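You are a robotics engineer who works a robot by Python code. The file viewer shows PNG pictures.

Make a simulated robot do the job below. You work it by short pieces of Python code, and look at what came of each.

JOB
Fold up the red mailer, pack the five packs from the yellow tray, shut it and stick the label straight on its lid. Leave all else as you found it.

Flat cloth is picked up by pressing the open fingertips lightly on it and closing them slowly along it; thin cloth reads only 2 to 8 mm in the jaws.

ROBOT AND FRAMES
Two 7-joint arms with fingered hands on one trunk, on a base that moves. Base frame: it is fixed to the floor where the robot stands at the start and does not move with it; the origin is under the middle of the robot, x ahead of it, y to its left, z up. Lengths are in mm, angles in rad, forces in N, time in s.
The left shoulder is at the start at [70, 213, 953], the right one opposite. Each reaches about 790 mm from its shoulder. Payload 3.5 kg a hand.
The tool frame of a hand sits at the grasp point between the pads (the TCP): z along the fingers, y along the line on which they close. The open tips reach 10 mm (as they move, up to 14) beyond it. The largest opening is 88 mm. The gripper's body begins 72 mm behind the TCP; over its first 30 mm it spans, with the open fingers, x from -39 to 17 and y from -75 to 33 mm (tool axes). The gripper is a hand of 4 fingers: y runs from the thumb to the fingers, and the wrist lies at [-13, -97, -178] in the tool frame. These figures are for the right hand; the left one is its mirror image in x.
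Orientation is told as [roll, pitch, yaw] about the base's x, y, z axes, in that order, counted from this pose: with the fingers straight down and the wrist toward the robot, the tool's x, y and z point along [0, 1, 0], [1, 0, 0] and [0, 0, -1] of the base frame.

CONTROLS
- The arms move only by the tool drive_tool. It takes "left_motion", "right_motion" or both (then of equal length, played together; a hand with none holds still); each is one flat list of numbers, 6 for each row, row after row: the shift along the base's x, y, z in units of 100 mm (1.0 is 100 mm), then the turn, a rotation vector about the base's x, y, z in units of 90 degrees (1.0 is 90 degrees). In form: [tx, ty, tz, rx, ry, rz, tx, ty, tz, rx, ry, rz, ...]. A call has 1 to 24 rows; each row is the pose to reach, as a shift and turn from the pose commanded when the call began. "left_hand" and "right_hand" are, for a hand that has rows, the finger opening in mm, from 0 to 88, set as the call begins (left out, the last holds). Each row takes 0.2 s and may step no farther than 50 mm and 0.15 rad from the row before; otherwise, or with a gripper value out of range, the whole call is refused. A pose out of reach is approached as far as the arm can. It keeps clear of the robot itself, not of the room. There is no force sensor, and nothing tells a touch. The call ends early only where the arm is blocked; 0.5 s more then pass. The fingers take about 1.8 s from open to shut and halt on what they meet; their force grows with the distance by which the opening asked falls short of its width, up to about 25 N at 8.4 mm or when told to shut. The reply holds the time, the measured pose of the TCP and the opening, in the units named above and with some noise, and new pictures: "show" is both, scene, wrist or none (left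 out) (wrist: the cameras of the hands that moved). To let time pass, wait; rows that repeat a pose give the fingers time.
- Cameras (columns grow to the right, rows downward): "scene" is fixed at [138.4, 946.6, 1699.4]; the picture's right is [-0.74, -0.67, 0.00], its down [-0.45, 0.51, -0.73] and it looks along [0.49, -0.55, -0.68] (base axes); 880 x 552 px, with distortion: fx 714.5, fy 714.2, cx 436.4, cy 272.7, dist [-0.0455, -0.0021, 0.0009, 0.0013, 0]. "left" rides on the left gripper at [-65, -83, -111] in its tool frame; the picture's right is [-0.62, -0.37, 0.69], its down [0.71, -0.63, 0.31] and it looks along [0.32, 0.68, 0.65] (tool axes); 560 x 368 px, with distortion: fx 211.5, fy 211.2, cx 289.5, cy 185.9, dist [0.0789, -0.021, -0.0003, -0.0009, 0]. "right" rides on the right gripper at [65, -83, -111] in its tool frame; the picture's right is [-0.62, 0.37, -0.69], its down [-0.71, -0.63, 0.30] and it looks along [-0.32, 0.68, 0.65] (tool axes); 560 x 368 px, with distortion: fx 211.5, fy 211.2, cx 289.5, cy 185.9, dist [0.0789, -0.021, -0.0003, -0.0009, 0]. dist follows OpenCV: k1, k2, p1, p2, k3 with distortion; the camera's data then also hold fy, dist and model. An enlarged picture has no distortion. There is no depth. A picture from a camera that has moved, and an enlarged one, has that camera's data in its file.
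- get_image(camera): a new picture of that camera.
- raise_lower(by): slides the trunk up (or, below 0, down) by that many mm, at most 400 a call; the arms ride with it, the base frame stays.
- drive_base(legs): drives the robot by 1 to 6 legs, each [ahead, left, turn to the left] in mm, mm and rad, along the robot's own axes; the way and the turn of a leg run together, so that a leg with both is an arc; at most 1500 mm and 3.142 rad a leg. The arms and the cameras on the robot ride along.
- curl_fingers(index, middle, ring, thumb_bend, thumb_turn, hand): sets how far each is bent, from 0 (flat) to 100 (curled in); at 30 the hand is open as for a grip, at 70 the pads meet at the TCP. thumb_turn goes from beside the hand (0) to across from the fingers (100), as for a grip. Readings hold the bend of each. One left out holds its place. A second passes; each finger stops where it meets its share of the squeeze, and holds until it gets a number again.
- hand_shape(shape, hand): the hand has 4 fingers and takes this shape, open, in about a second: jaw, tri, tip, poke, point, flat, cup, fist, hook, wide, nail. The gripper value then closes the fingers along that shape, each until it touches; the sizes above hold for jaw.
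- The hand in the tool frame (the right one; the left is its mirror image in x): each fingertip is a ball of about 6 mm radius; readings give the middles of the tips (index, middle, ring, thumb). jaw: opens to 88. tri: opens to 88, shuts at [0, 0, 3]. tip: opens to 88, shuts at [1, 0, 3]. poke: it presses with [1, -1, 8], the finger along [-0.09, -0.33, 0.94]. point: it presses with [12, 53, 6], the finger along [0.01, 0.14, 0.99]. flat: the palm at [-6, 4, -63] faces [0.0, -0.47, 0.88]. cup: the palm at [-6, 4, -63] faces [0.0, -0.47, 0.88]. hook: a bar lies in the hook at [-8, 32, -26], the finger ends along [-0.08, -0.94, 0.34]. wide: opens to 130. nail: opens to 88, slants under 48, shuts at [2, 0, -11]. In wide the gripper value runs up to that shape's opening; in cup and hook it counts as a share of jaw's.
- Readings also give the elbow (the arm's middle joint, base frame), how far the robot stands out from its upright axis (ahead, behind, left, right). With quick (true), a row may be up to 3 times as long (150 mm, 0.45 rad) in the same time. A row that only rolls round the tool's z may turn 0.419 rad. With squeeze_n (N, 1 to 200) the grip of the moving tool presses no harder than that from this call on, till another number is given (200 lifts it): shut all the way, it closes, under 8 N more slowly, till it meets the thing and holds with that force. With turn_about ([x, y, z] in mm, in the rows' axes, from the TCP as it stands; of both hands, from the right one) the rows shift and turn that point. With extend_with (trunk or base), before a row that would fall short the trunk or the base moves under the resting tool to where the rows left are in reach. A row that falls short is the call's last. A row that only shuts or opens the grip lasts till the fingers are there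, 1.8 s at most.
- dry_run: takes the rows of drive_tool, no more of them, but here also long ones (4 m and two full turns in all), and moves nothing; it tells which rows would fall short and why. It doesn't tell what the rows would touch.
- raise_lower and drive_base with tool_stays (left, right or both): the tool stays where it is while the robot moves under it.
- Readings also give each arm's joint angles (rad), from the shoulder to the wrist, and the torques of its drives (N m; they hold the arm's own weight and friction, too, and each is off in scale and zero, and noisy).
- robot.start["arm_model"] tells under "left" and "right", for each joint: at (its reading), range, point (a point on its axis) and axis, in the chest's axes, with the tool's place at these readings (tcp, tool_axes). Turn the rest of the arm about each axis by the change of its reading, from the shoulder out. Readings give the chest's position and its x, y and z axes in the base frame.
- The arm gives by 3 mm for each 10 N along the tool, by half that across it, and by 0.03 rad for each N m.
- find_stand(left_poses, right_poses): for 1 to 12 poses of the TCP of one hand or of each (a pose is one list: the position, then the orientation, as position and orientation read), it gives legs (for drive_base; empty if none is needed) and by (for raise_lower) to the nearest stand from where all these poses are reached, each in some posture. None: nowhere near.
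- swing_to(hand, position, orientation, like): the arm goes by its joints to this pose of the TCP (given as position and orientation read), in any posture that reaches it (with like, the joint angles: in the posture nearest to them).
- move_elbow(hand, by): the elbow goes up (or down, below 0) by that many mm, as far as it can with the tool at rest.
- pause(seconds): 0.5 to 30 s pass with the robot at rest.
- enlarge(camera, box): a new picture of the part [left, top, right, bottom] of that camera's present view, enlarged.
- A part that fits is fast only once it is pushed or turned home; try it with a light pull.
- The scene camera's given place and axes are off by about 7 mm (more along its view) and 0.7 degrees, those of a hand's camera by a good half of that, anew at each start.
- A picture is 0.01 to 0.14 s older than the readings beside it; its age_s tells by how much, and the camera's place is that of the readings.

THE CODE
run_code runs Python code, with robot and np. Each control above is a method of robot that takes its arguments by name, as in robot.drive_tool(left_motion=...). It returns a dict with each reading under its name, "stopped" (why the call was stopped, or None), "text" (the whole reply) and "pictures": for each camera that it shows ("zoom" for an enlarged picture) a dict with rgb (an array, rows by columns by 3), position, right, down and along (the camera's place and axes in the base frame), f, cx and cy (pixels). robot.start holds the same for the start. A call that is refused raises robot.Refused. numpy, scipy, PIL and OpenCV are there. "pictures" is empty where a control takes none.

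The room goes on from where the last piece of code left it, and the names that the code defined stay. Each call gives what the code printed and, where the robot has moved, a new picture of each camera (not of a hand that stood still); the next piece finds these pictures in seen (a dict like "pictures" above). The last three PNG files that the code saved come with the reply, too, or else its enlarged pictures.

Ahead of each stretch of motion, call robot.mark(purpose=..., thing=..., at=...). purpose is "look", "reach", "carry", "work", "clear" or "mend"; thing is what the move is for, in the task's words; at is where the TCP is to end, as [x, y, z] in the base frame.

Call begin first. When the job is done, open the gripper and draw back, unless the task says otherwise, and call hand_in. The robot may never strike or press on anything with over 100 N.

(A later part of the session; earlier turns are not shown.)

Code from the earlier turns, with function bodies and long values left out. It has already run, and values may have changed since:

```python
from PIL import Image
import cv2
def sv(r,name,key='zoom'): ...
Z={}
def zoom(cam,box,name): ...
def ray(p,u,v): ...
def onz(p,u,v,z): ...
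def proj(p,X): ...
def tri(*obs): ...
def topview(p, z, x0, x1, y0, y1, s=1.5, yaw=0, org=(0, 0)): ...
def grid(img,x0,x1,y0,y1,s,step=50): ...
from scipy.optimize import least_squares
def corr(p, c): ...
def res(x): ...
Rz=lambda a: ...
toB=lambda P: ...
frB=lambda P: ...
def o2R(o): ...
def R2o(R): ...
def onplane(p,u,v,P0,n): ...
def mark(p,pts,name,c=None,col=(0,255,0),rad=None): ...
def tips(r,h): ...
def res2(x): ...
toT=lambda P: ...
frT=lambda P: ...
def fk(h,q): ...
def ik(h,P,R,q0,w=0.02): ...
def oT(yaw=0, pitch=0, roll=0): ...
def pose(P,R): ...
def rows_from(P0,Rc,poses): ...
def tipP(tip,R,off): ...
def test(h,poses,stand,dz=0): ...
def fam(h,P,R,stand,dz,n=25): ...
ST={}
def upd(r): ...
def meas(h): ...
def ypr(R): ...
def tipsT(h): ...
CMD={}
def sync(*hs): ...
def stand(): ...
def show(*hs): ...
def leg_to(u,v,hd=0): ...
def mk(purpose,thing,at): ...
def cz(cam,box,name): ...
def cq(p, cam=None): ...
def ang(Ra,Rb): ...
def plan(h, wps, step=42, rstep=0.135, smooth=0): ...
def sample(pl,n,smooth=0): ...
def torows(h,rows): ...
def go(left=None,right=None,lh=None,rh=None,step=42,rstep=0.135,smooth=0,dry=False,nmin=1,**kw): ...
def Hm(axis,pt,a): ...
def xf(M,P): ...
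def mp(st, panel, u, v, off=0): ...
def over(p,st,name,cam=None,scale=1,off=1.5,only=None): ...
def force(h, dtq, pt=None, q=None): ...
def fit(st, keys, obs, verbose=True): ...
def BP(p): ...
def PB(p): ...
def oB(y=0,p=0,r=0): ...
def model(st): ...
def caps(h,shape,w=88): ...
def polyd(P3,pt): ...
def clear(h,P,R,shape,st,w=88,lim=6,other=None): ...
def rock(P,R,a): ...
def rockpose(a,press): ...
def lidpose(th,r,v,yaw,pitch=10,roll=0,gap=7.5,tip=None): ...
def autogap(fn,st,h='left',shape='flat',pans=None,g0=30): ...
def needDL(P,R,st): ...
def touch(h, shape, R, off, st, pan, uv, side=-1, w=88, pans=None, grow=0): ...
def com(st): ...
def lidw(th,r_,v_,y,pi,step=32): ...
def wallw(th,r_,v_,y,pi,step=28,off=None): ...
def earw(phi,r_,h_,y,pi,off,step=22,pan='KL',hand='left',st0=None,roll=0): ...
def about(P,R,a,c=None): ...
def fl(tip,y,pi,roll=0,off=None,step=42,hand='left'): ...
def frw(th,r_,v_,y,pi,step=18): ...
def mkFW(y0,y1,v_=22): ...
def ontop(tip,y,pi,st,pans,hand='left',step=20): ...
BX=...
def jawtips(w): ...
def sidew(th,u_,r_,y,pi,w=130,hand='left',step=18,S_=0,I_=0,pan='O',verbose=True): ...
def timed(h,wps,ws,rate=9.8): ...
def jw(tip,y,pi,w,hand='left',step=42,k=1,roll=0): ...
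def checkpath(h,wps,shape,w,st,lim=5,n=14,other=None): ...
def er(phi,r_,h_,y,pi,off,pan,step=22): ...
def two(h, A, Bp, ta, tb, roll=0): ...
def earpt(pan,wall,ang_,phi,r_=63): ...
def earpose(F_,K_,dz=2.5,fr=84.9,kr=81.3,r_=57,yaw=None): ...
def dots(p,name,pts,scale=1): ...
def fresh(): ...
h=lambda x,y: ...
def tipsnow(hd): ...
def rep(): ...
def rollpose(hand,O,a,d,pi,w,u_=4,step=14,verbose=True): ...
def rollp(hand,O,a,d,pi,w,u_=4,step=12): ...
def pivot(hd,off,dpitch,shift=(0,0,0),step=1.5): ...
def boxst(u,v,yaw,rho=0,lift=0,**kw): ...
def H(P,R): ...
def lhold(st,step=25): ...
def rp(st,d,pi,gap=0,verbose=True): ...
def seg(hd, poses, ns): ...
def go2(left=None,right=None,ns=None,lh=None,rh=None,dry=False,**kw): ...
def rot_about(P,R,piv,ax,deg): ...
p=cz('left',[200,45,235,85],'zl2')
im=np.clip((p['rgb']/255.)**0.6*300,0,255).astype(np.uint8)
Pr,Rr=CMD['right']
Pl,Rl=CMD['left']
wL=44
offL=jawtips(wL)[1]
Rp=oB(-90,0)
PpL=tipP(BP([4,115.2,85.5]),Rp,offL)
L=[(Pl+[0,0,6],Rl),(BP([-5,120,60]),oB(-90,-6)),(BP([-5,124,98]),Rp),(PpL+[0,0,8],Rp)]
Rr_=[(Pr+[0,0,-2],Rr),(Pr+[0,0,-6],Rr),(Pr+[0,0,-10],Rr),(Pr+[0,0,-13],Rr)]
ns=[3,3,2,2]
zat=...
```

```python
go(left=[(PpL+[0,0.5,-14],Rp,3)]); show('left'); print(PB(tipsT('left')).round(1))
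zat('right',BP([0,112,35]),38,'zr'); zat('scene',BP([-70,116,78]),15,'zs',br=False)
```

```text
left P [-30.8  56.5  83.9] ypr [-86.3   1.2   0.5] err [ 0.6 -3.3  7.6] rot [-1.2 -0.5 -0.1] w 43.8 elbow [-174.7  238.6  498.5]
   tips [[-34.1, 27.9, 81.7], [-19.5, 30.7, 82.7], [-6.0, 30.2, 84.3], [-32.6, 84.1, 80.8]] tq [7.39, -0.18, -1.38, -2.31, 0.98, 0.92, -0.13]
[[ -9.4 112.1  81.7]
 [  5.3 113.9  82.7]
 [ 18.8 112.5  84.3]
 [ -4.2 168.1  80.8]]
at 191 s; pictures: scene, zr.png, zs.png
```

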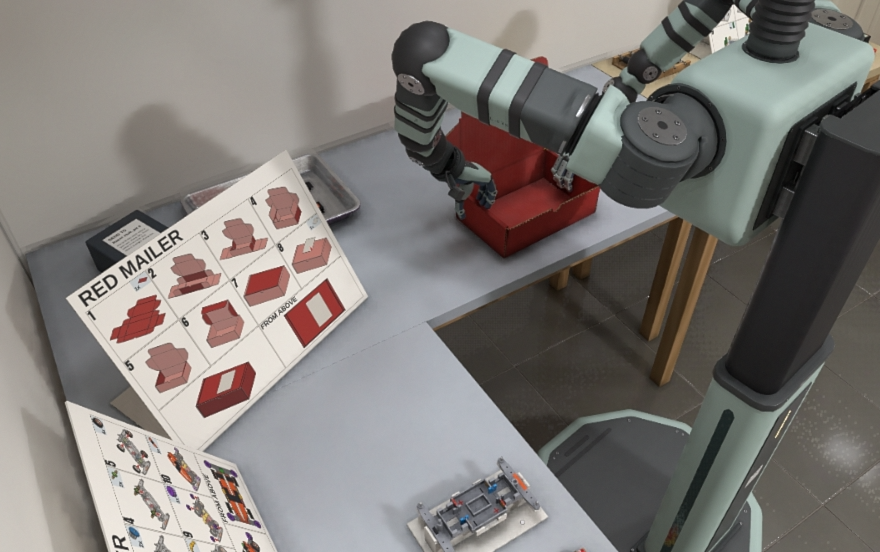

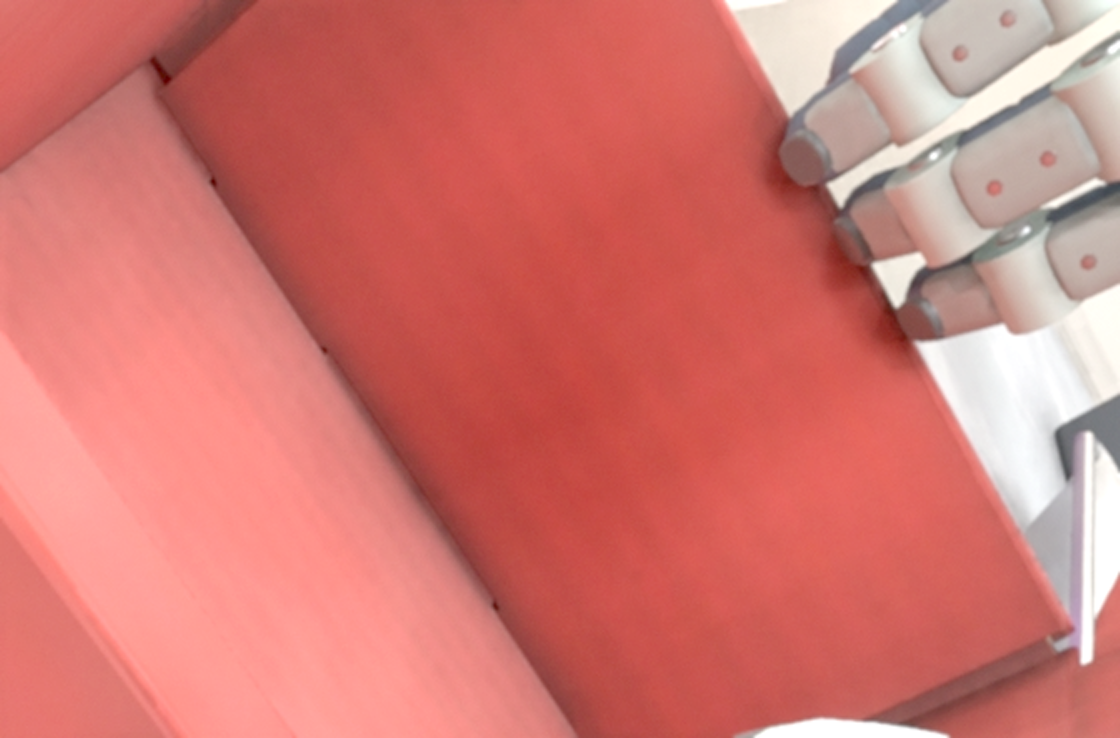

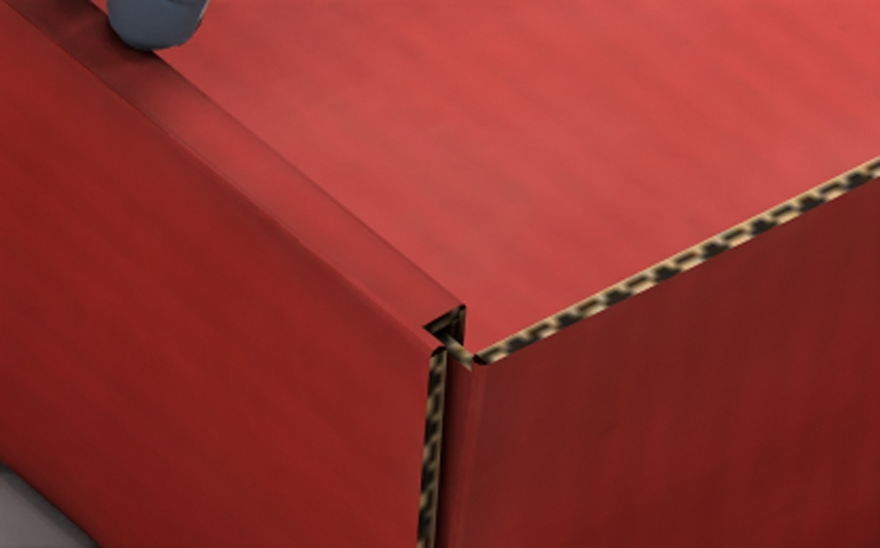

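```python
Pr,Rr=CMD['right']; Pl,Rl=CMD['left']
offR=jawtips(44)[1]*[-1,1,1]; Rq=oB(90,0); PpR=tipP(BP([4,-116,85.5]),Rq,offR); print(PB(PpR))
Rr_=[(Pr+[0,0,7],Rr),(BP([-5,-124,62]),Rq),(BP([-5,-127,97]),Rq),(PpR+[0,0,5],Rq),(PpR+[0,0,-6],Rq),(PpR+[0,-0.5,-14.5],Rq)]
Lq=(PpL+[0,0,2],Rp)
L=[(PpL+[0,0,-6],Rp),(PpL+[0,0,-2],Rp),Lq,Lq,Lq,Lq]
ns=[3,2,2,2,2,3]
if go2(L,Rr_,ns,dry=True):
    mk('work','right inner wall of the red mailer, its top pressed down',PpR)
    go2(L,Rr_,ns,rh=44); show(); print(PB(tipsT('right')).round(1))
    zat('right',BP([0,112,25]),30,'zr'); zat('left',BP([0,-112,30]),36,'zl')
```

```text
[  -4.7 -144.    90.3]
14 rows: every row is in reach
left P [-30.6  59.5  92. ] ypr [-85.9   0.2  -0.1] err [ 0.9  0.3 -0.3] rot [-0.2  0.1  0.3] w 43.8 elbow [-177.3  239.3  506.2]
   tips [[-33.2, 32.4, 89.3], [-20.0, 32.1, 89.3], [-5.6, 33.5, 91.6], [-32.6, 87.3, 89.4]] tq [11.65, -0.96, 3.4, -2.12, -0.56, -0.24, 0.03]
right P [ -13.8 -222.8   83.9] ypr [94.2  1.2 -0.3] err [-1.4  5.   8.1] rot [ 1.2 -0.2  0.4] w 43.1 elbow [-106.2 -481.9  481.7]
   tips [[-21.0, -194.4, 81.6], [-5.4, -194.9, 81.8], [7.6, -192.6, 83.8], [-11.9, -249.8, 80.1]] tq [8.92, -1.99, 0.02, -2.93, 1.2, 1.48, 0.03]
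[[ -11.1 -110.6   81.6]
 [   4.4 -112.2   81.8]
 [  17.6 -110.7   83.8]
 [  -5.7 -166.5   80.1]]
at 195 s; pictures: scene, right, left, zr.png, zl.png
```

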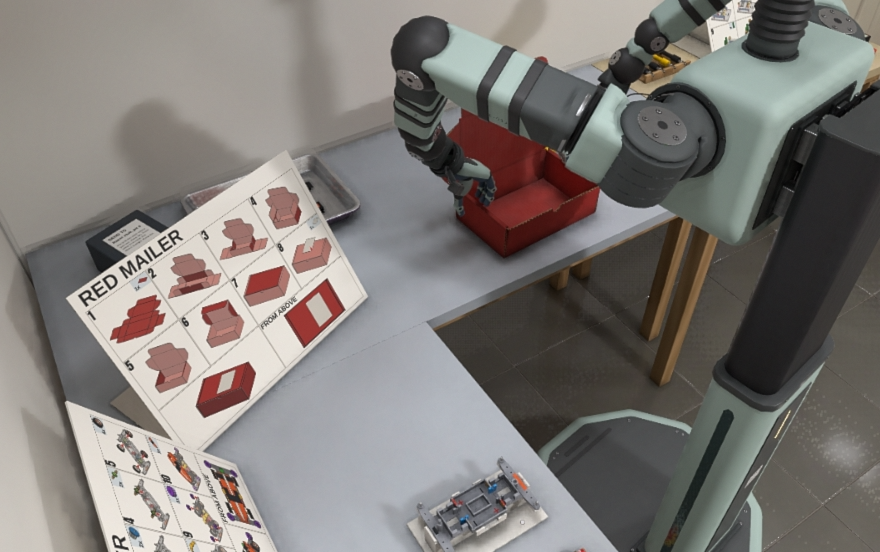

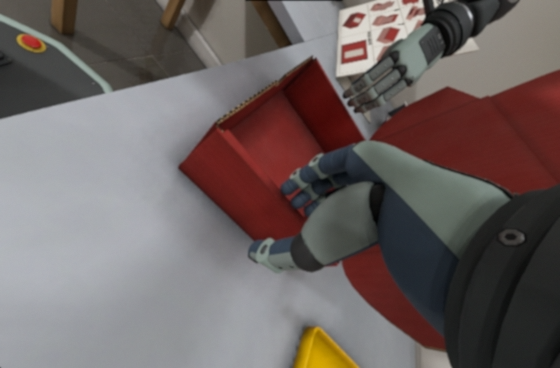

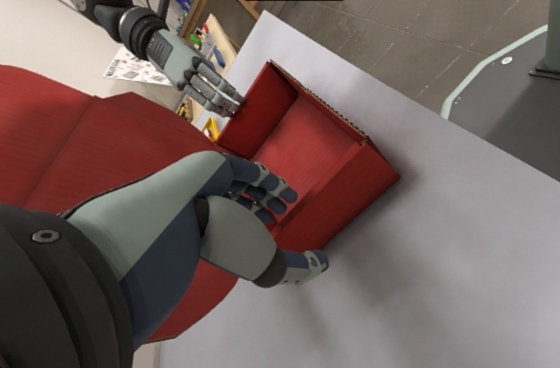

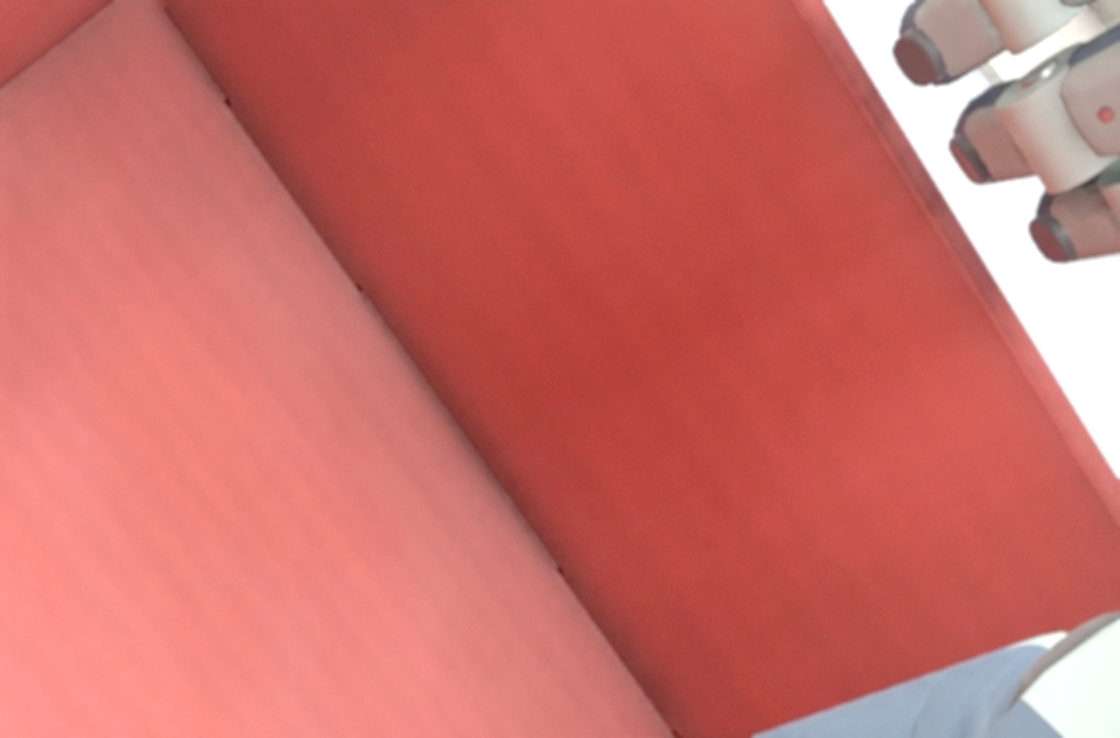

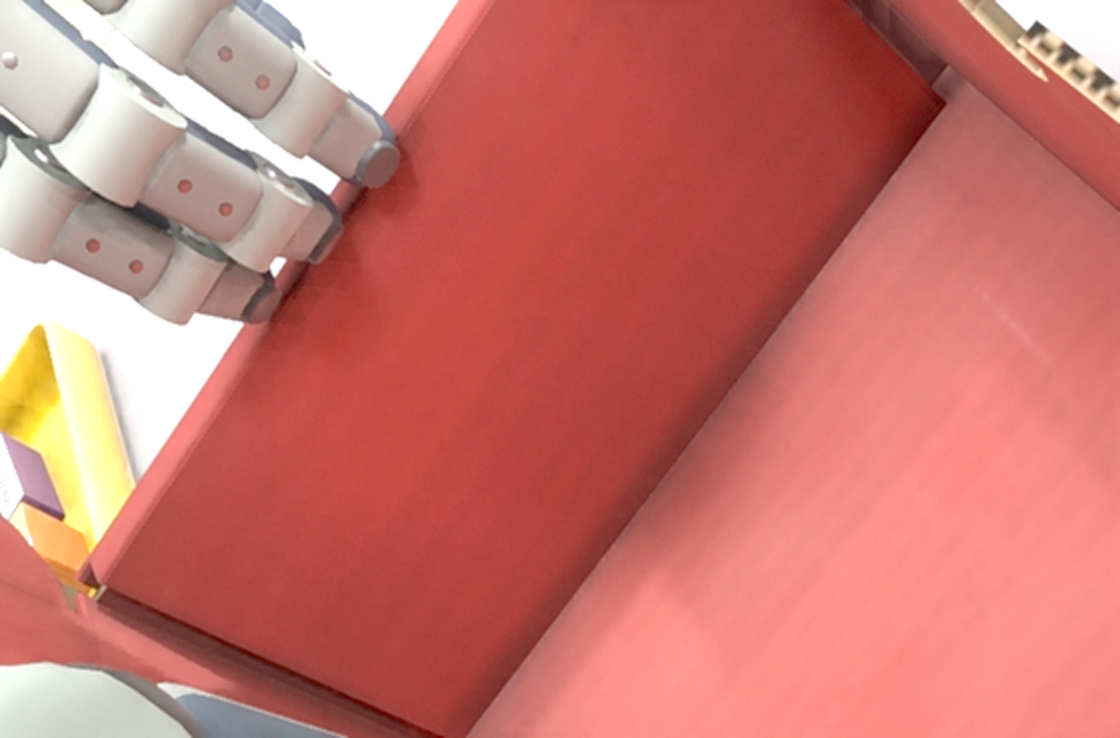

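```python
BX.update(SL=90,IL=90,SR=90,IR=90)
Pr,Rr=CMD['right']; Pl,Rl=CMD['left']
wr=[(Pr+[0,0,28],Rr,20),(BP([5,-205,120]),oB(70,0)),(np.array([60,-350,130.]),oT(30,0))]
wl=[(Pl+[0,0,14],Rl,14),(BP([-15,222,145]),oB(-90,15))]
checkpath('right',wr,'jaw',70,BX,lim=10,n=14); checkpath('left',wl,'jaw',44,BX,lim=4,n=8)
print(go(left=wl,right=wr,dry=True))
for c,y in (((238,-300),37),((261,-411),20),((160,-322),8),((185,-429),7)):
    go(right=wr+[(np.array([*c,70.]),oT(y)),(np.array([*c,14.]),oT(y))],dry=True)
```

```text
right 0 [  -4.7 -144.5   89.6] {'index/SR': 6, 'middle/SR': 6, 'ring/SR': 9, 'index/IR': 6, 'middle/IR': 6, 'ring/IR': 9}
10 rows: every row is in reach
True
16 rows: every row is in reach
17 rows: right hand would fall short: row 17 (row 17: the arm is stretched; short by 14.0 mm and 0.0 rad; the last pose is in reach with the trunk moved by -50.0 mm; with extend_with the robot looks for a place from which the rows are in reach)
14 rows: every row is in reach
15 rows: every row is in reach
at 195 s; pictures: scene
```

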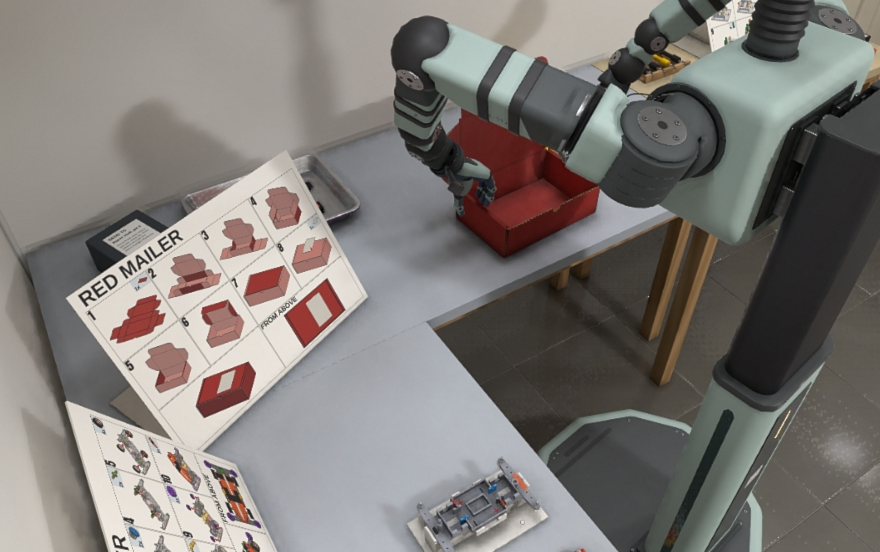

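```python
wl=[(Pl+[0,0,14],Rl,14),(BP([10,222,170]),oB(-90,15))]
mk('reach','packs in the yellow tray',wr[-1][0])
go(left=wl,right=wr,rh=76,smooth=1,squeeze_n=200); show()
r=robot.get_image(camera='right'); p=r['pictures']['right']; p['cam']='right'; Z['r']=p
print(proj(cq(p),np.array([[128,-222,18],[304,-208,18],[319,-462,18],[142,-480,18.]])))
zat('scene',np.array([225,-350,10.]),45,'zs',br=False)
```

```text
left P [-22.4 138.4 170.7] ypr [-86.   15.2  -0.2] err [-0.4 -0.5  0.7] rot [-0.3  0.1  0.2] w 43.9 elbow [-235.5  309.7  512.7]
   tips [[-25.0, 111.4, 175.1], [-11.8, 111.2, 175.4], [2.5, 113.1, 177.6], [-24.3, 164.5, 161.0]] tq [11.69, -1.72, 3.81, -2.15, -0.57, -0.17, 0.02]
right P [  57.6 -348.9  128.2] ypr [30.1 -0.1  0. ] err [-2.4  1.1 -1.8] rot [-0.1  0.1  0.1] w 77.9 elbow [-186.3 -562.8  490.9]
   tips [[92.4, -322.0, 123.3], [100.4, -335.1, 125.0], [107.4, -346.3, 127.7], [20.1, -370.5, 124.5]] tq [10.46, -5.93, 5.4, -1.22, -0.95, 0.08, 0.11]
[[226.  129.3]
 [300.3 124.4]
 [350.7 244.3]
 [299.9 311.6]]
at 198 s; pictures: scene, right, left, zs.png
```

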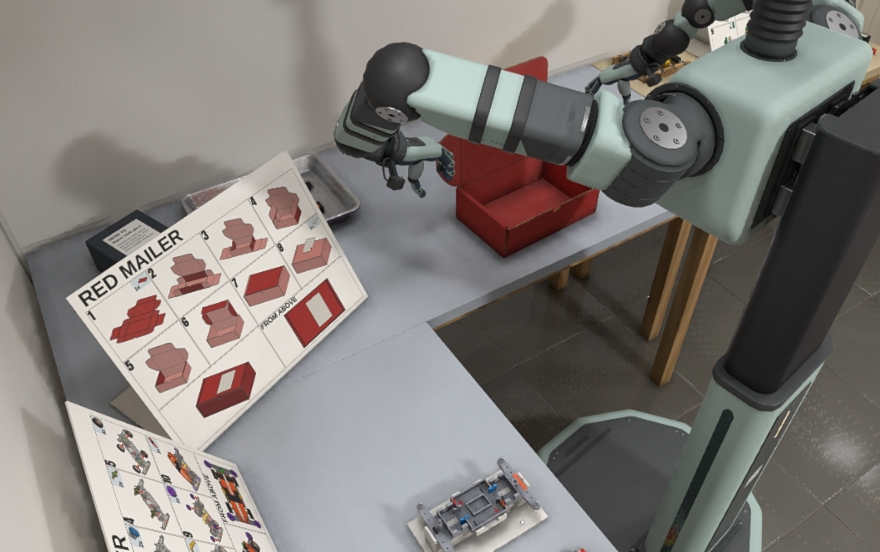

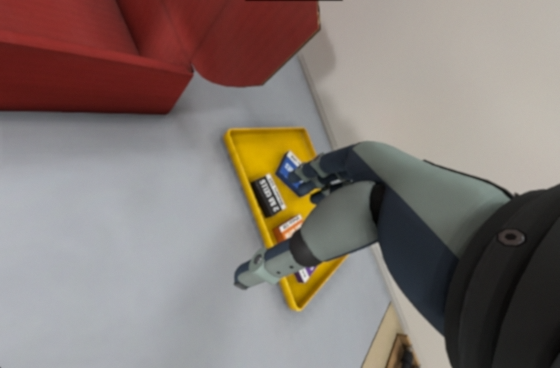

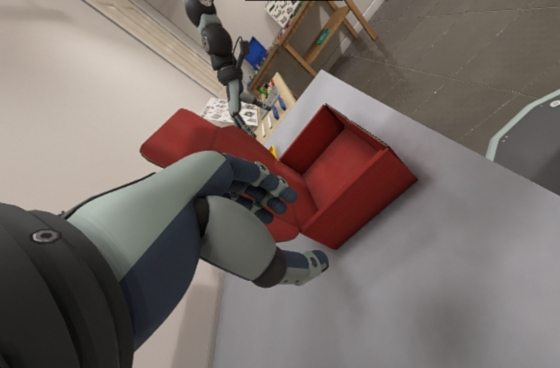

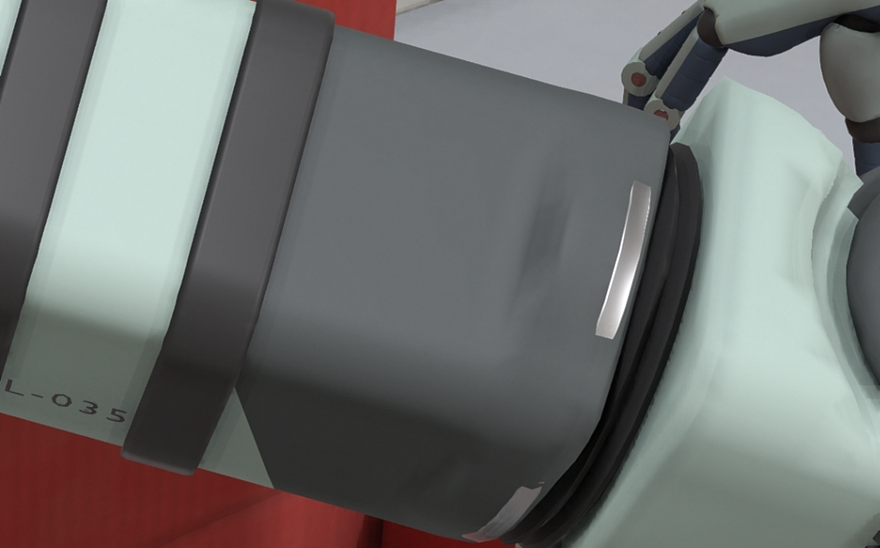

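```python
PK={'blue':([(240,-258),(280,-309),(236,-342),(197,-292)],17.5),'green':([(280,-381),(296,-422),(242,-441),(227,-402)],16.5),
'black':([(171,-292),(180,-347),(149,-351),(142,-297)],20),'orange':([(202,-365),(203,-388),(153,-392),(154,-371)],23),'purple':([(204,-406),(210,-447),(166,-453),(160,-411)],17)}
def polys(p,name,ps,scale=2):
    q=cq(p); im=cv2.resize(p['rgb'],None,fx=scale,fy=scale,interpolation=cv2.INTER_CUBIC)
    for X in ps:
        X=np.array(X,float); X=np.vstack([np.linspace(a,b,8) for a,b in zip(X,np.roll(X,-1,0))])
        uv=(proj(q,X)+0.5)*scale-0.5; cv2.polylines(im,[(uv*16).astype(np.int32)],True,(255,0,255),1,cv2.LINE_AA,4)
    Image.fromarray(im).save(name+'.png')
def pkpolys(): return [[(*c,hh) for c in cs] for cs,hh in PK.values()]
p=cz('right',[205,140,345,245],'p1'); polys(p,'p1_o',pkpolys())
p=cz('right',[240,205,380,310],'p2'); polys(p,'p2_o',pkpolys()); Image.open('p1_o.png').save('v1.png')
print(cq(p)['position'])
```

```text
[ -48.3 -339.8  241. ]
at 198 s; pictures: p2.png, p2_o.png, v1.png
```

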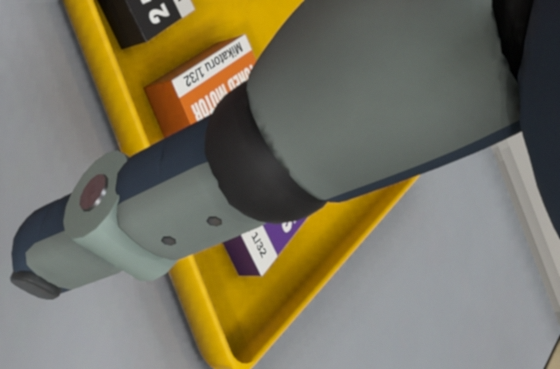

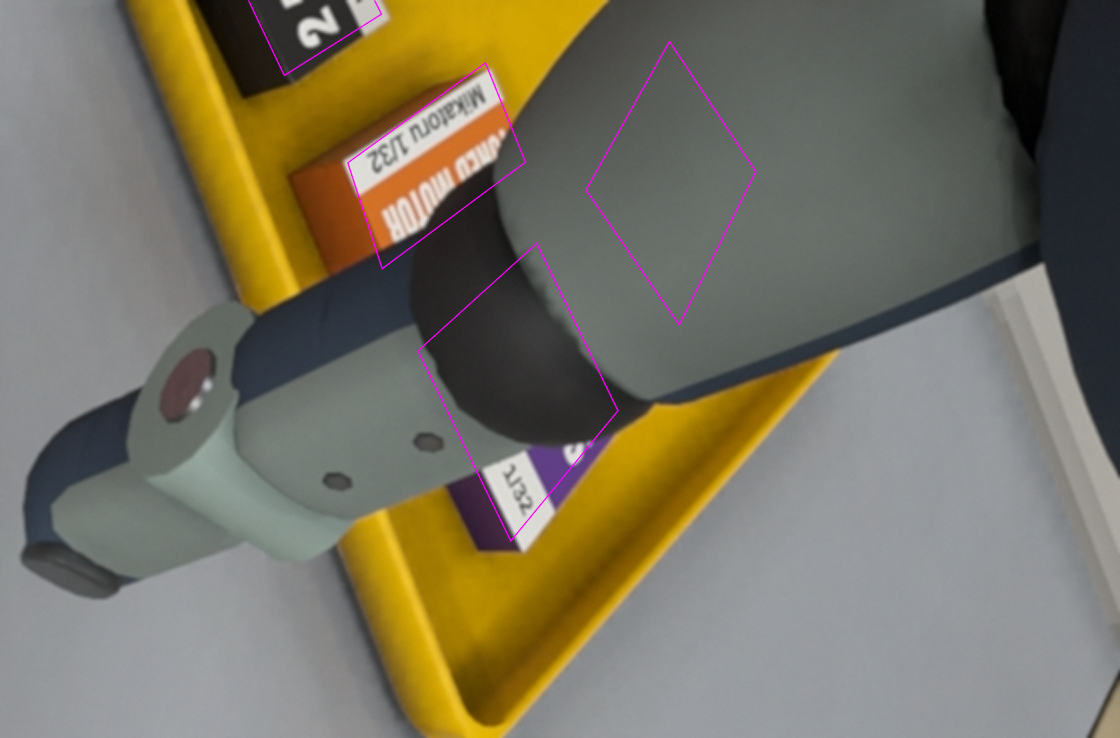

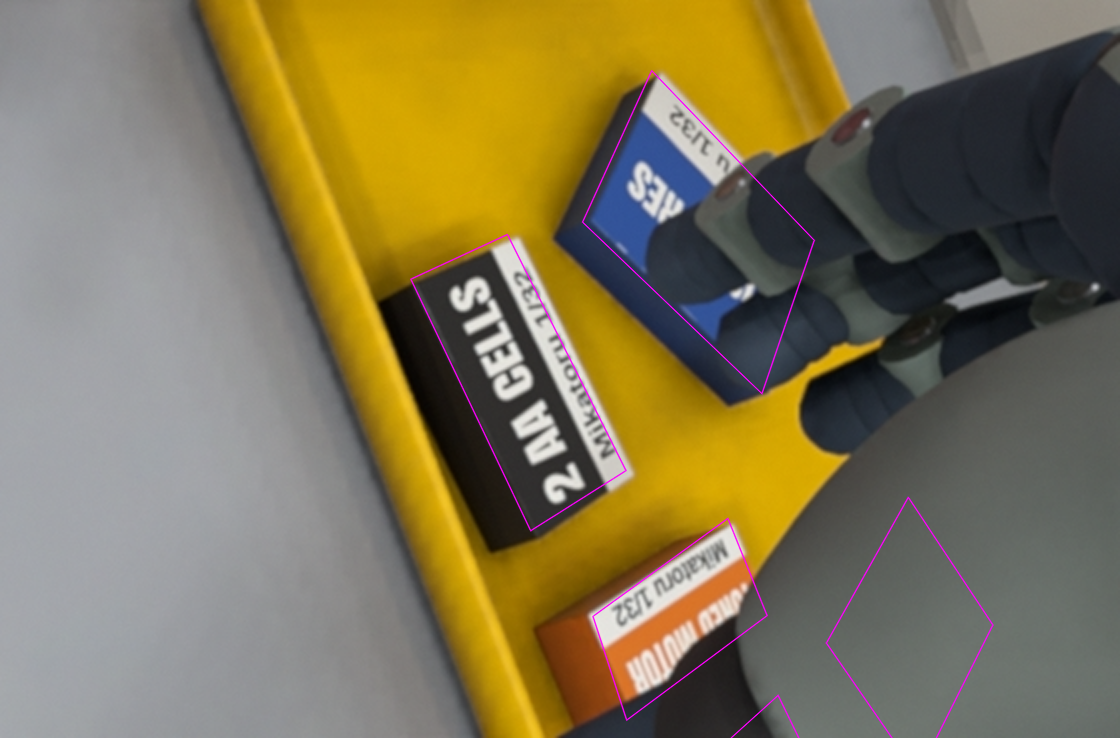

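```python
q=cq(Z['p1'])
def vert(q,bot,top,z0=3.0):
    B=onz(q,*h(*bot),z0); 
    f=lambda z:np.linalg.norm(proj(q,[B[0],B[1],z[0]])[0]-h(*top))
    z=least_squares(f,[18.]).x[0]; return B.round(1),round(z,1)
print('black',vert(q,(492,551),(535,537))); print('blue',vert(q,(555,238),(588,225)),vert(q,(729,405),(762,393))); print('orange',vert(q,(536,629),(589,612)))
q2=cq(Z['p2']); print('purple',vert(q2,(478,550),(523,551)),'orange',vert(q2,(290,176),(344,158)))
for n,z,pl in (('black',20,[(414,279),(519,237),(634,476),(535,537)]),('blue',17.5,[(660,73),(588,225),(762,393)]),('orange',23,[(589,612),(729,523)]),('rim outer',18,[(228,0),(370,365),(505,738)]),('rim inner',18,[(255,0),(410,365),(545,738)]),('rim foot',1,[(195,0),(335,365),(480,738)])):
    print(n,[onz(q,*h(*px),z).round(1).tolist() for px in pl])
print([k for k in Z])
```

```text
black (array([ 152.4, -352.8,    3. ]), np.float64(16.9))
blue (array([ 202.1, -291.4,    3. ]), np.float64(14.1)) (array([ 240.4, -342. ,    3. ]), np.float64(14.2))
orange (array([ 156.4, -371.1,    3. ]), np.float64(19.8))
purple (array([ 169.8, -456.9,    3. ]), np.float64(15.6)) orange (array([ 156.4, -371.1,    3. ]), np.float64(19.8))
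black [[142.8, -297.2, 20.0], [174.0, -293.1, 20.0], [181.7, -348.8, 20.0], [149.5, -352.6, 20.0]]
blue [[242.8, -258.9, 17.5], [198.4, -293.0, 17.5], [236.1, -342.0, 17.5]]
orange [[153.4, -370.0, 23.0], [201.8, -366.1, 23.0]]
rim outer [[124.6, -236.8, 18.0], [127.2, -311.1, 18.0], [127.5, -384.6, 18.0]]
rim inner [[130.7, -237.0, 18.0], [136.2, -313.1, 18.0], [136.4, -388.3, 18.0]]
rim foot [[130.1, -228.8, 1.0], [132.4, -307.1, 1.0], [135.2, -385.7, 1.0]]
['l0', 'r0', 's0', 's1', 's2', 's3', 'l1', 'r1', 'l2', 'r2', 'l3', 'r3', 'lab', 'hl', 'hr', 'lb', 'hr2', 'hr3', 'bs', 'lt', 'rt', 'hl2', 'labL', 'pkR', 'bl', 'pkR2', 'pkS', 'labL2', 'n1', 'n2', 'n3', 'o1', 'z1', 'z2', 'z3', 'scene', 'left', 'right', 'zr', 'zl', 'zs', 'zr2', 'zr3', 'za', 'l', 'zl1', 'zl2', 'zs2', 'r', 'p1', 'p2']
at 198 s; pictures: none, as the robot has not moved
```

```python
PK['black']=([(142.8,-297.2),(174,-293.1),(181.7,-348.8),(149.5,-352.6)],20)
PK['blue']=([(242.8,-258.9),(198.4,-293),(236.1,-342),(280.5,-307.9)],17.5)
PK['orange']=([(153.4,-370),(201.8,-366.1),(203.7,-389),(155.3,-393)],23)
PK['purple']=([(205,-409),(211,-450),(167,-456),(161,-414)],18)
st_=stand(); leg=leg_to(st_[0]+70,st_[1],st_[2]); print(st_,leg)
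mk('reach','packs in the yellow tray',[128,-349,128])
r=upd(robot.drive_base(legs=[leg])); sync(); print(r['stopped'],stand()); show()
r=robot.get_image(camera='right'); p=r['pictures']['right']; p['cam']='right'; Z['r']=p; polys(p,'r_o',pkpolys())
```

```text
[-464.3 -128.     9.4 1222.7] [69.0566642830508, -11.453257968719027, 0.0]
None [-389.7 -129.4    9.2 1222. ]
left P [ 50.3 137.9 170.2] ypr [-86.   15.2  -0.2] err [0. 0. 0.] rot [0. 0. 0.] w 43.9 elbow [-164.5  307.6  513.4]
   tips [[47.6, 111.0, 174.6], [60.9, 110.7, 174.9], [75.2, 112.6, 177.1], [48.4, 164.0, 160.5]] tq [11.58, -1.63, 3.71, -2.11, -0.55, -0.06, -0.03]
right P [ 130.1 -350.   129. ] ypr [30.2 -0.1  0. ] err [0. 0. 0.] rot [0. 0. 0.] w 77.8 elbow [-116.5 -563.2  492.3]
   tips [[164.9, -323.1, 124.1], [173.0, -336.2, 125.8], [180.0, -347.4, 128.5], [92.6, -371.7, 125.3]] tq [11.42, -5.1, 4.99, -0.72, -0.8, 0.27, 0.08]
at 200 s; pictures: scene, right, left, r_o.png
```

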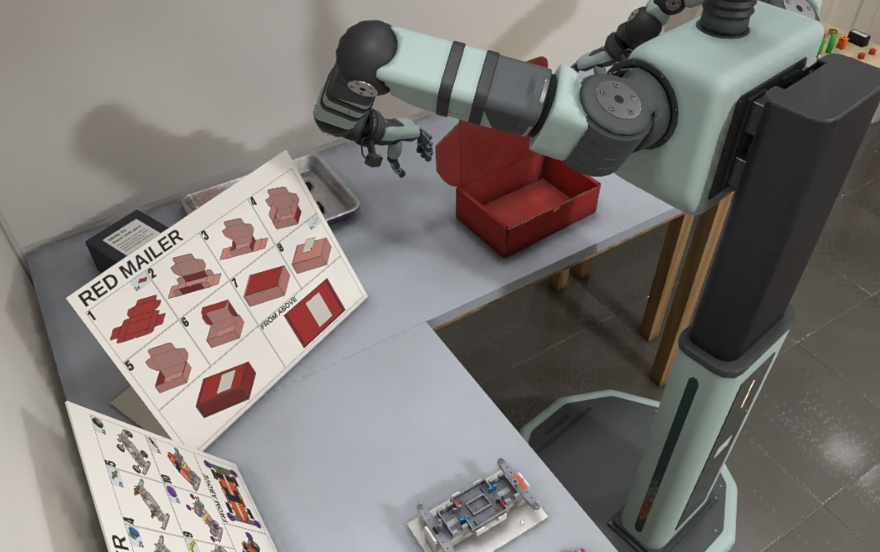

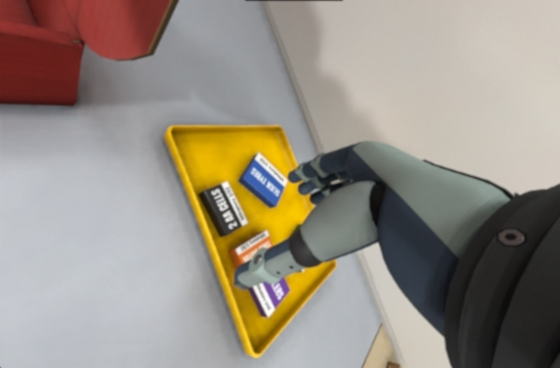

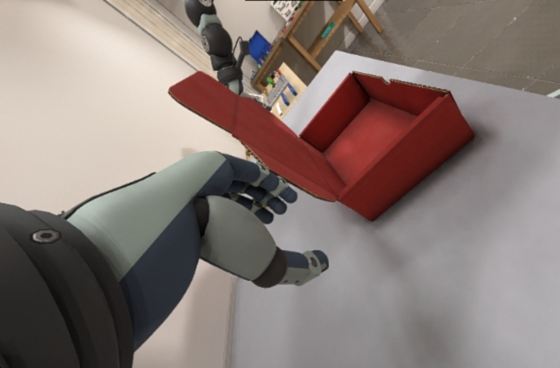

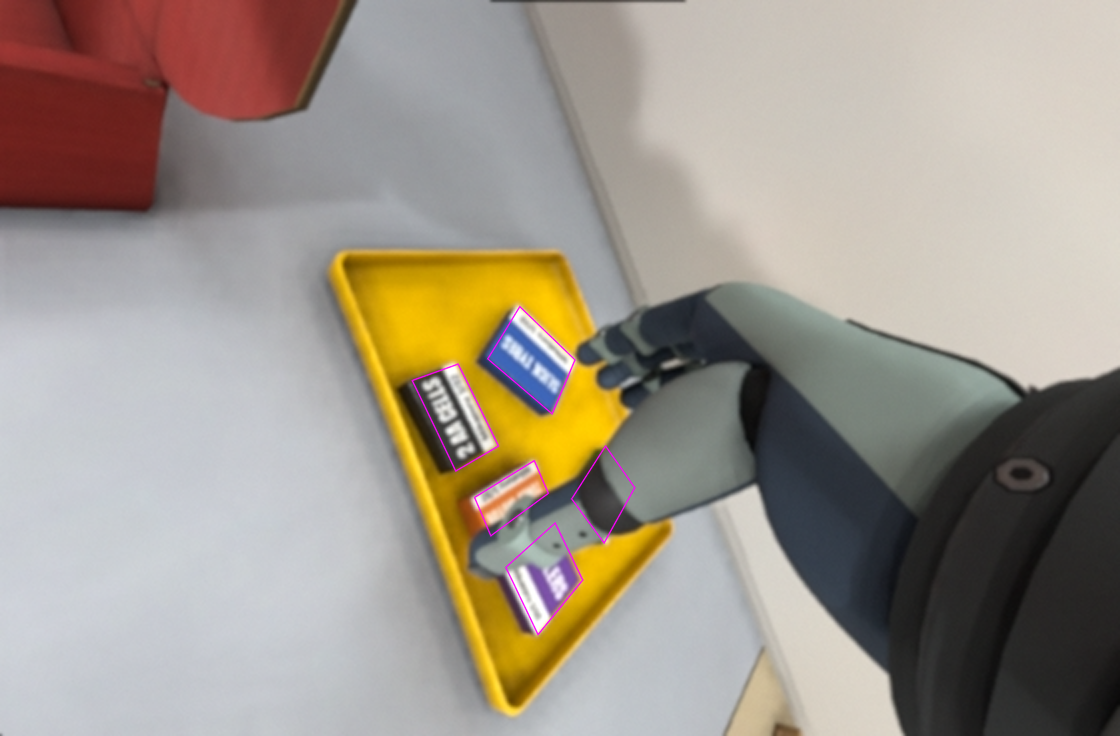

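```python
p=cz('right',[185,140,325,245],'p3')
def pkpose(n,axis,flip=0,xoff=-5):
    cs=np.array(PK[n][0],float); c=cs.mean(0)
    e=[(cs[1]-cs[0]+cs[2]-cs[3])/2,(cs[2]-cs[1]+cs[3]-cs[0])/2]
    yw=[np.degrees(np.arctan2(a[1],a[0])) for a in e]
    best=min(((abs((y+k*180-axis+180)%360-180),i,(y+k*180-axis+180)%360-180+axis) for i,y in enumerate(yw) for k in (0,1)))
    i,y=best[1],best[2]; R=oT(y); P=np.r_[c,0]-R@[xoff,0,0]
    print(n,'centre',c.round(1),'yaw',round(y,1),'grip',np.linalg.norm(e[i]).round(1),'other',np.linalg.norm(e[1-i]).round(1))
    return P,R,np.linalg.norm(e[i])
Pp,Rp_,g=pkpose('purple',7,xoff=-4)
wr=[(Pp+[-8,8,85],Rp_),(Pp+[0,0,55],Rp_,20)]
if go(right=wr,dry=True):
    mk('reach','purple pack',Pp+[0,0,18])
    go(right=wr,rh=g+14,smooth=1); show('right')
    p=cz('right',[150,130,380,330],'p4'); polys(p,'p4_o',pkpolys())
```

```text
purple centre [ 186.  -432.2] yaw 7.1 grip 44.3 other 41.9
5 rows: every row is in reach
right P [ 185.6 -426.8   52.9] ypr [ 6.8 -0.1  0.2] err [ 0.1  1.5 -2.1] rot [ 0.2  0.1 -0.3] w 57.8 elbow [ -79.5 -539.3  460.2]
   tips [[219.7, -417.8, 49.1], [221.3, -431.2, 50.3], [223.3, -444.6, 53.0], [150.3, -430.6, 51.0]] tq [13.0, -2.59, 4.36, -1.47, -0.78, 0.39, 0.08]
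at 201 s; pictures: scene, right, p3.png, p4.png, p4_o.png
```

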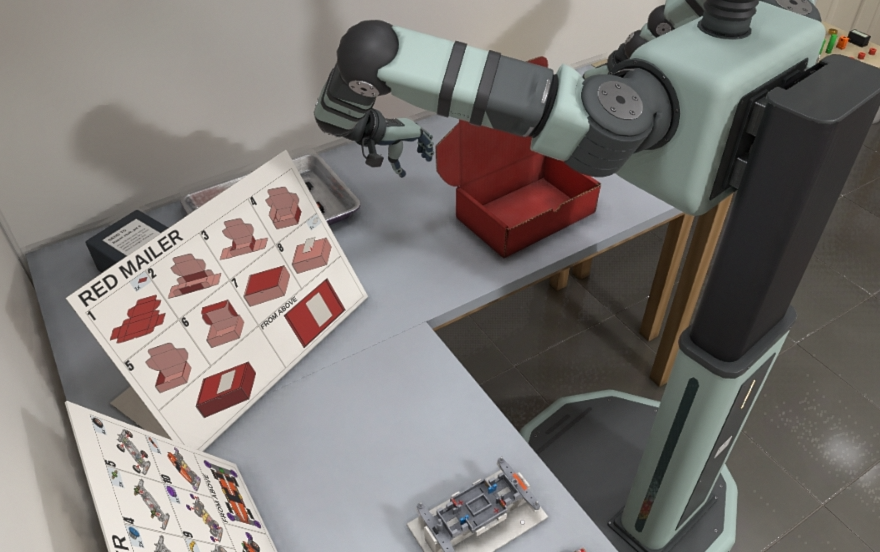

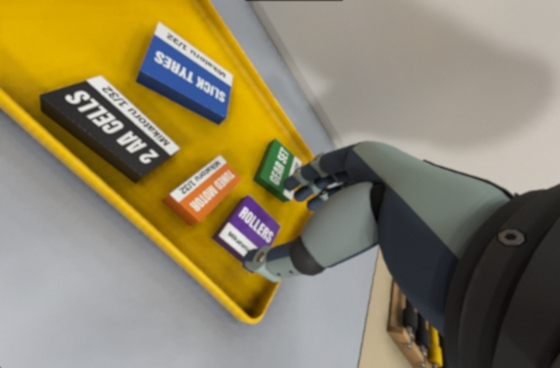

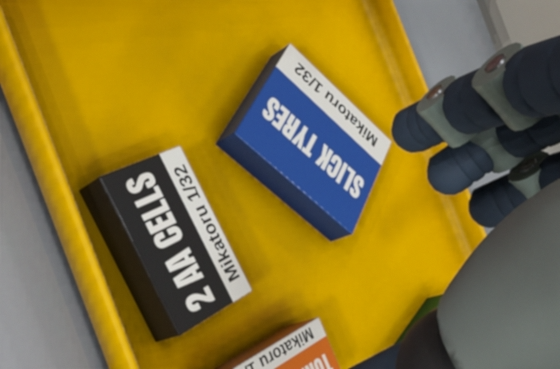

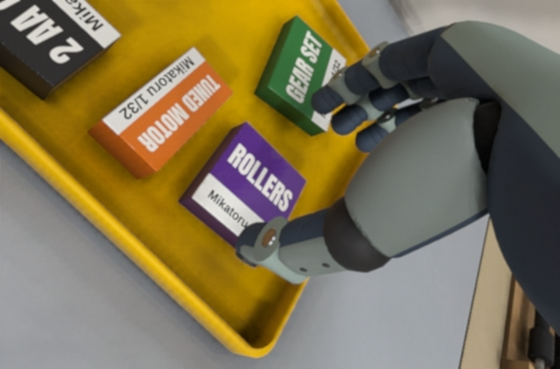

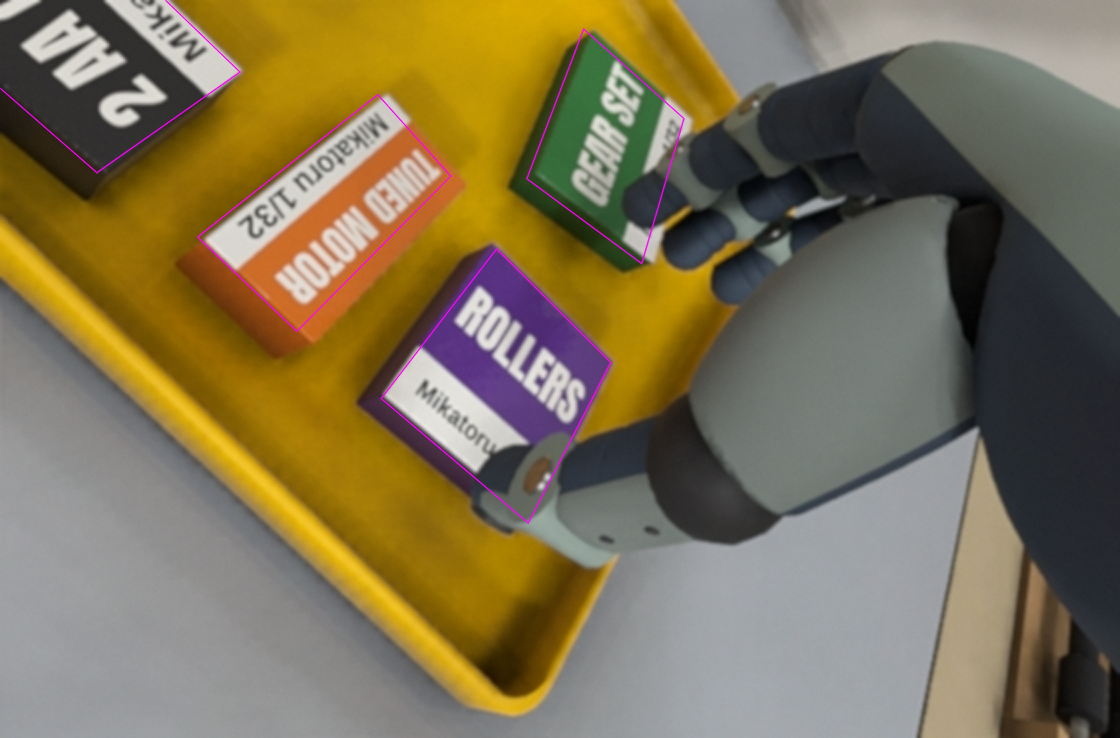

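```python
def tri2(obs):
    A=np.zeros((3,3));b=np.zeros(3);rays=[]
    for p,px in obs:
        q=cq(p); X=onz(q,*px,q['position'][2]-100 if True else 0); d=X-q['position']; d/=np.linalg.norm(d); M=np.eye(3)-np.outer(d,d); A+=M; b+=M@q['position']; rays.append((M,q['position']))
    X=np.linalg.solve(A,b); return X.round(1),[round(float(np.linalg.norm(M@(X-o))),1) for M,o in rays]
p1,p2,p3,p4=Z['p1'],Z['p2'],Z['p3'],Z['p4']
print('black bottom nr',tri2([(p1,h(492,551)),(p3,(155,340)),(p4,h(88,199))]))
print('black top nr',tri2([(p1,h(535,537)),(p3,(177,334)),(p4,h(100,176))]))
print('black top fr',tri2([(p1,h(634,476)),(p3,(251,290)),(p4,h(243,72))]))
print('orange bottom nl',tri2([(p1,h(536,629)),(p4,h(177,264))]))
print('orange top nl',tri2([(p1,h(589,612)),(p4,h(202,236))]))
print('orange top fl',tri2([(p1,h(729,523)),(p3,(319,318)),(p4,h(388,94))]))
print('blue bottom nl',tri2([(p1,h(555,238)),(p3,(217,144))]))
q=cq(p4)
for n,z,pl in (('orange',22.5,[(202,236),(388,94),(465,185),(312,338)]),('purple',18,[(495,244),(613,363),(384,396)]),('green',17,[(592,31),(692,118),(651,262),(536,178)])):
    print(n,[onz(q,*h(*px),z).round(1).tolist() for px in pl])
print('purple',vert(q,(359,402),(384,396),4.5),'green',vert(q,(509,186),(536,178),4.5),'orange',vert(q,(177,264),(202,236),4.5))
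```

```text
black bottom nr (array([ 151. , -352.7,    3.2]), [0.9, 1.6, 0.9])
black top nr (array([ 149.7, -352.7,   18.8]), [0.6, 1.0, 0.6])
black top fr (array([ 182.3, -348.6,   18.6]), [0.6, 1.3, 0.7])
orange bottom nl (array([ 155.2, -371.1,    4.3]), [0.2, 0.2])
orange top nl (array([ 154.7, -370.3,   21.5]), [0.1, 0.1])
orange top fl (array([ 206.2, -367. ,   19. ]), [0.4, 0.9, 0.7])
blue bottom nl (array([ 194.1, -292.8,   10.6]), [0.2, 0.2])
orange [[154.3, -370.4, 22.5], [204.4, -367.2, 22.5], [205.7, -392.7, 22.5], [156.8, -395.9, 22.5]]
purple [[205.6, -408.1, 18.0], [211.5, -450.8, 18.0], [161.8, -414.2, 18.0]]
green [[282.1, -383.1, 17.0], [299.1, -424.0, 17.0], [244.8, -442.9, 17.0], [229.2, -403.5, 17.0]]
purple (array([ 163.2, -414.6,    4.5]), np.float64(15.2)) green (array([ 231.2, -402.4,    4.5]), np.float64(15.2)) orange (array([ 155. , -371.2,    4.5]), np.float64(20.7))
at 201 s; pictures: none, as the robot has not moved
```

```python
def setpk(n,q,z,pl):
    c=[onz(q,*px,z)[:2] for px in pl]
    if len(c)==3: c=[c[0],c[1],c[1]+c[2]-c[0],c[2]]
    PK[n]=([tuple(a.round(1)) for a in c],z); print(n,PK[n])
setpk('purple',q,15.7,[h(495,244),h(613,363),h(384,396)])
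setpk('green',q,15.3,[h(592,31),h(692,118),h(651,262),h(536,178)])
setpk('orange',q,21,[h(202,236),h(388,94),h(465,185),h(312,338)])
setpk('blue',cq(p3),15.3,[(290,44),(391,143),(352,234),(236,134)])
setpk('black',cq(p3),18.7,[(100,178),(180,146),(251,290),(177,334)])
Pp,Rp_,g=pkpose('purple',7,xoff=-4)
mk('reach','purple pack',Pp+[0,0,16])
go(right=[(Pp+[0,-1,26],Rp_,20),(Pp+[0,-1,17.5],Rp_,7)]); show('right')
Pc=CMD['right']
go2(right=[Pc],ns=[5],rh=0,squeeze_n=10); show('right'); print(ST['right_fingertips'])
```

```text
purple ([(np.float64(207.3), np.float64(-408.5)), (np.float64(213.3), np.float64(-451.9)), (np.float64(168.9), np.float64(-458.2)), (np.float64(162.8), np.float64(-414.8))], 15.7)
green ([(np.float64(284.3), np.float64(-383.1)), (np.float64(301.5), np.float64(-424.5)), (np.float64(246.6), np.float64(-443.7)), (np.float64(230.8), np.float64(-403.8))], 15.3)
orange ([(np.float64(154.9), np.float64(-370.3)), (np.float64(205.6), np.float64(-367.1)), (np.float64(206.9), np.float64(-392.9)), (np.float64(157.4), np.float64(-396.1))], 21)
blue ([(np.float64(243.6), np.float64(-257.6)), (np.float64(282.8), np.float64(-309.6)), (np.float64(239.6), np.float64(-342.4)), (np.float64(200.5), np.float64(-291.3))], 15.3)
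black ([(np.float64(141.3), np.float64(-297.5)), (np.float64(173.1), np.float64(-292.4)), (np.float64(180.9), np.float64(-348.1)), (np.float64(148.8), np.float64(-352.2))], 18.7)
purple centre [ 188.1 -433.4] yaw 8.1 grip 44.9 other 43.8
right P [ 188.  -430.2   14.5] ypr [ 7.9 -0.2 -0.1] err [ 0.5  0.2 -3. ] rot [-0.1  0.2 -0.2] w 57.9 elbow [ -66.2 -525.8  435.3]
   tips [[221.9, -420.7, 10.7], [223.7, -434.0, 11.9], [226.0, -447.4, 14.6], [152.8, -434.7, 12.6]] tq [12.42, -2.27, 3.93, -2.17, -0.73, 0.23, 0.15]
right P [ 188.  -430.1   14.5] ypr [ 7.9 -0.2 -0.1] err [ 0.5  0.3 -3. ] rot [-0.1  0.2 -0.2] w 37.7 elbow [ -66.2 -525.8  435.3]
   tips [[212.5, -422.3, 11.2], [213.2, -435.3, 11.4], [214.8, -449.9, 14.7], [161.1, -432.7, 11.5]] tq [13.04, -1.72, 3.67, -1.76, -0.69, 0.31, 0.12]
[[4.4, 25.4, 3.2], [-8.6, 24.3, 3.0], [-23.3, 23.9, -0.2], [1.1, -27.0, 3.1]]
at 205 s; pictures: scene, right
```

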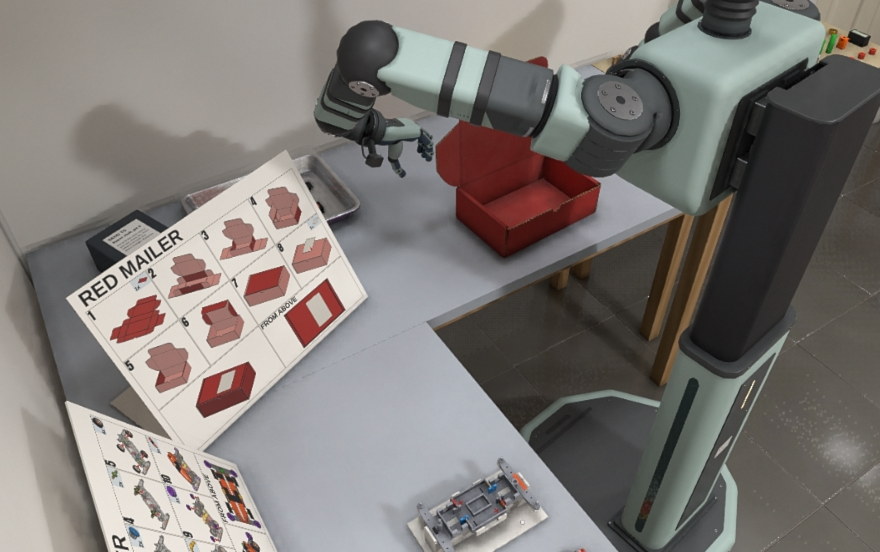

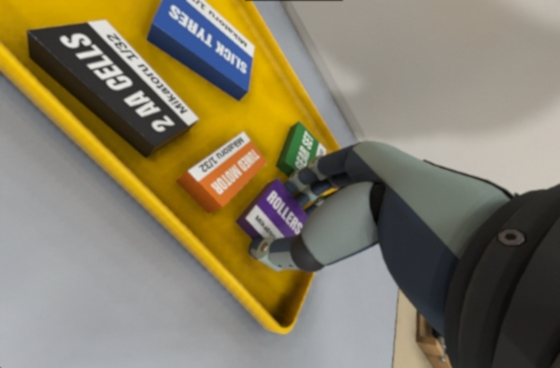

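```python
p=cz('right',[220,160,340,280],'za')
s=cz('scene',[430,150,620,270],'zs'); over(s,BX,'zs_o',scale=1.3,off=0)
p=cz('left',[270,50,490,230],'zl'); over(p,BX,'zl_o',scale=2,off=0); Image.open('za.png').save('v0.png'); Image.open('zs_o.png').save('v1.png');Image.open('zl_o.png').save('v2.png')
```

```text
at 205 s; pictures: v0.png, v1.png, v2.png
```

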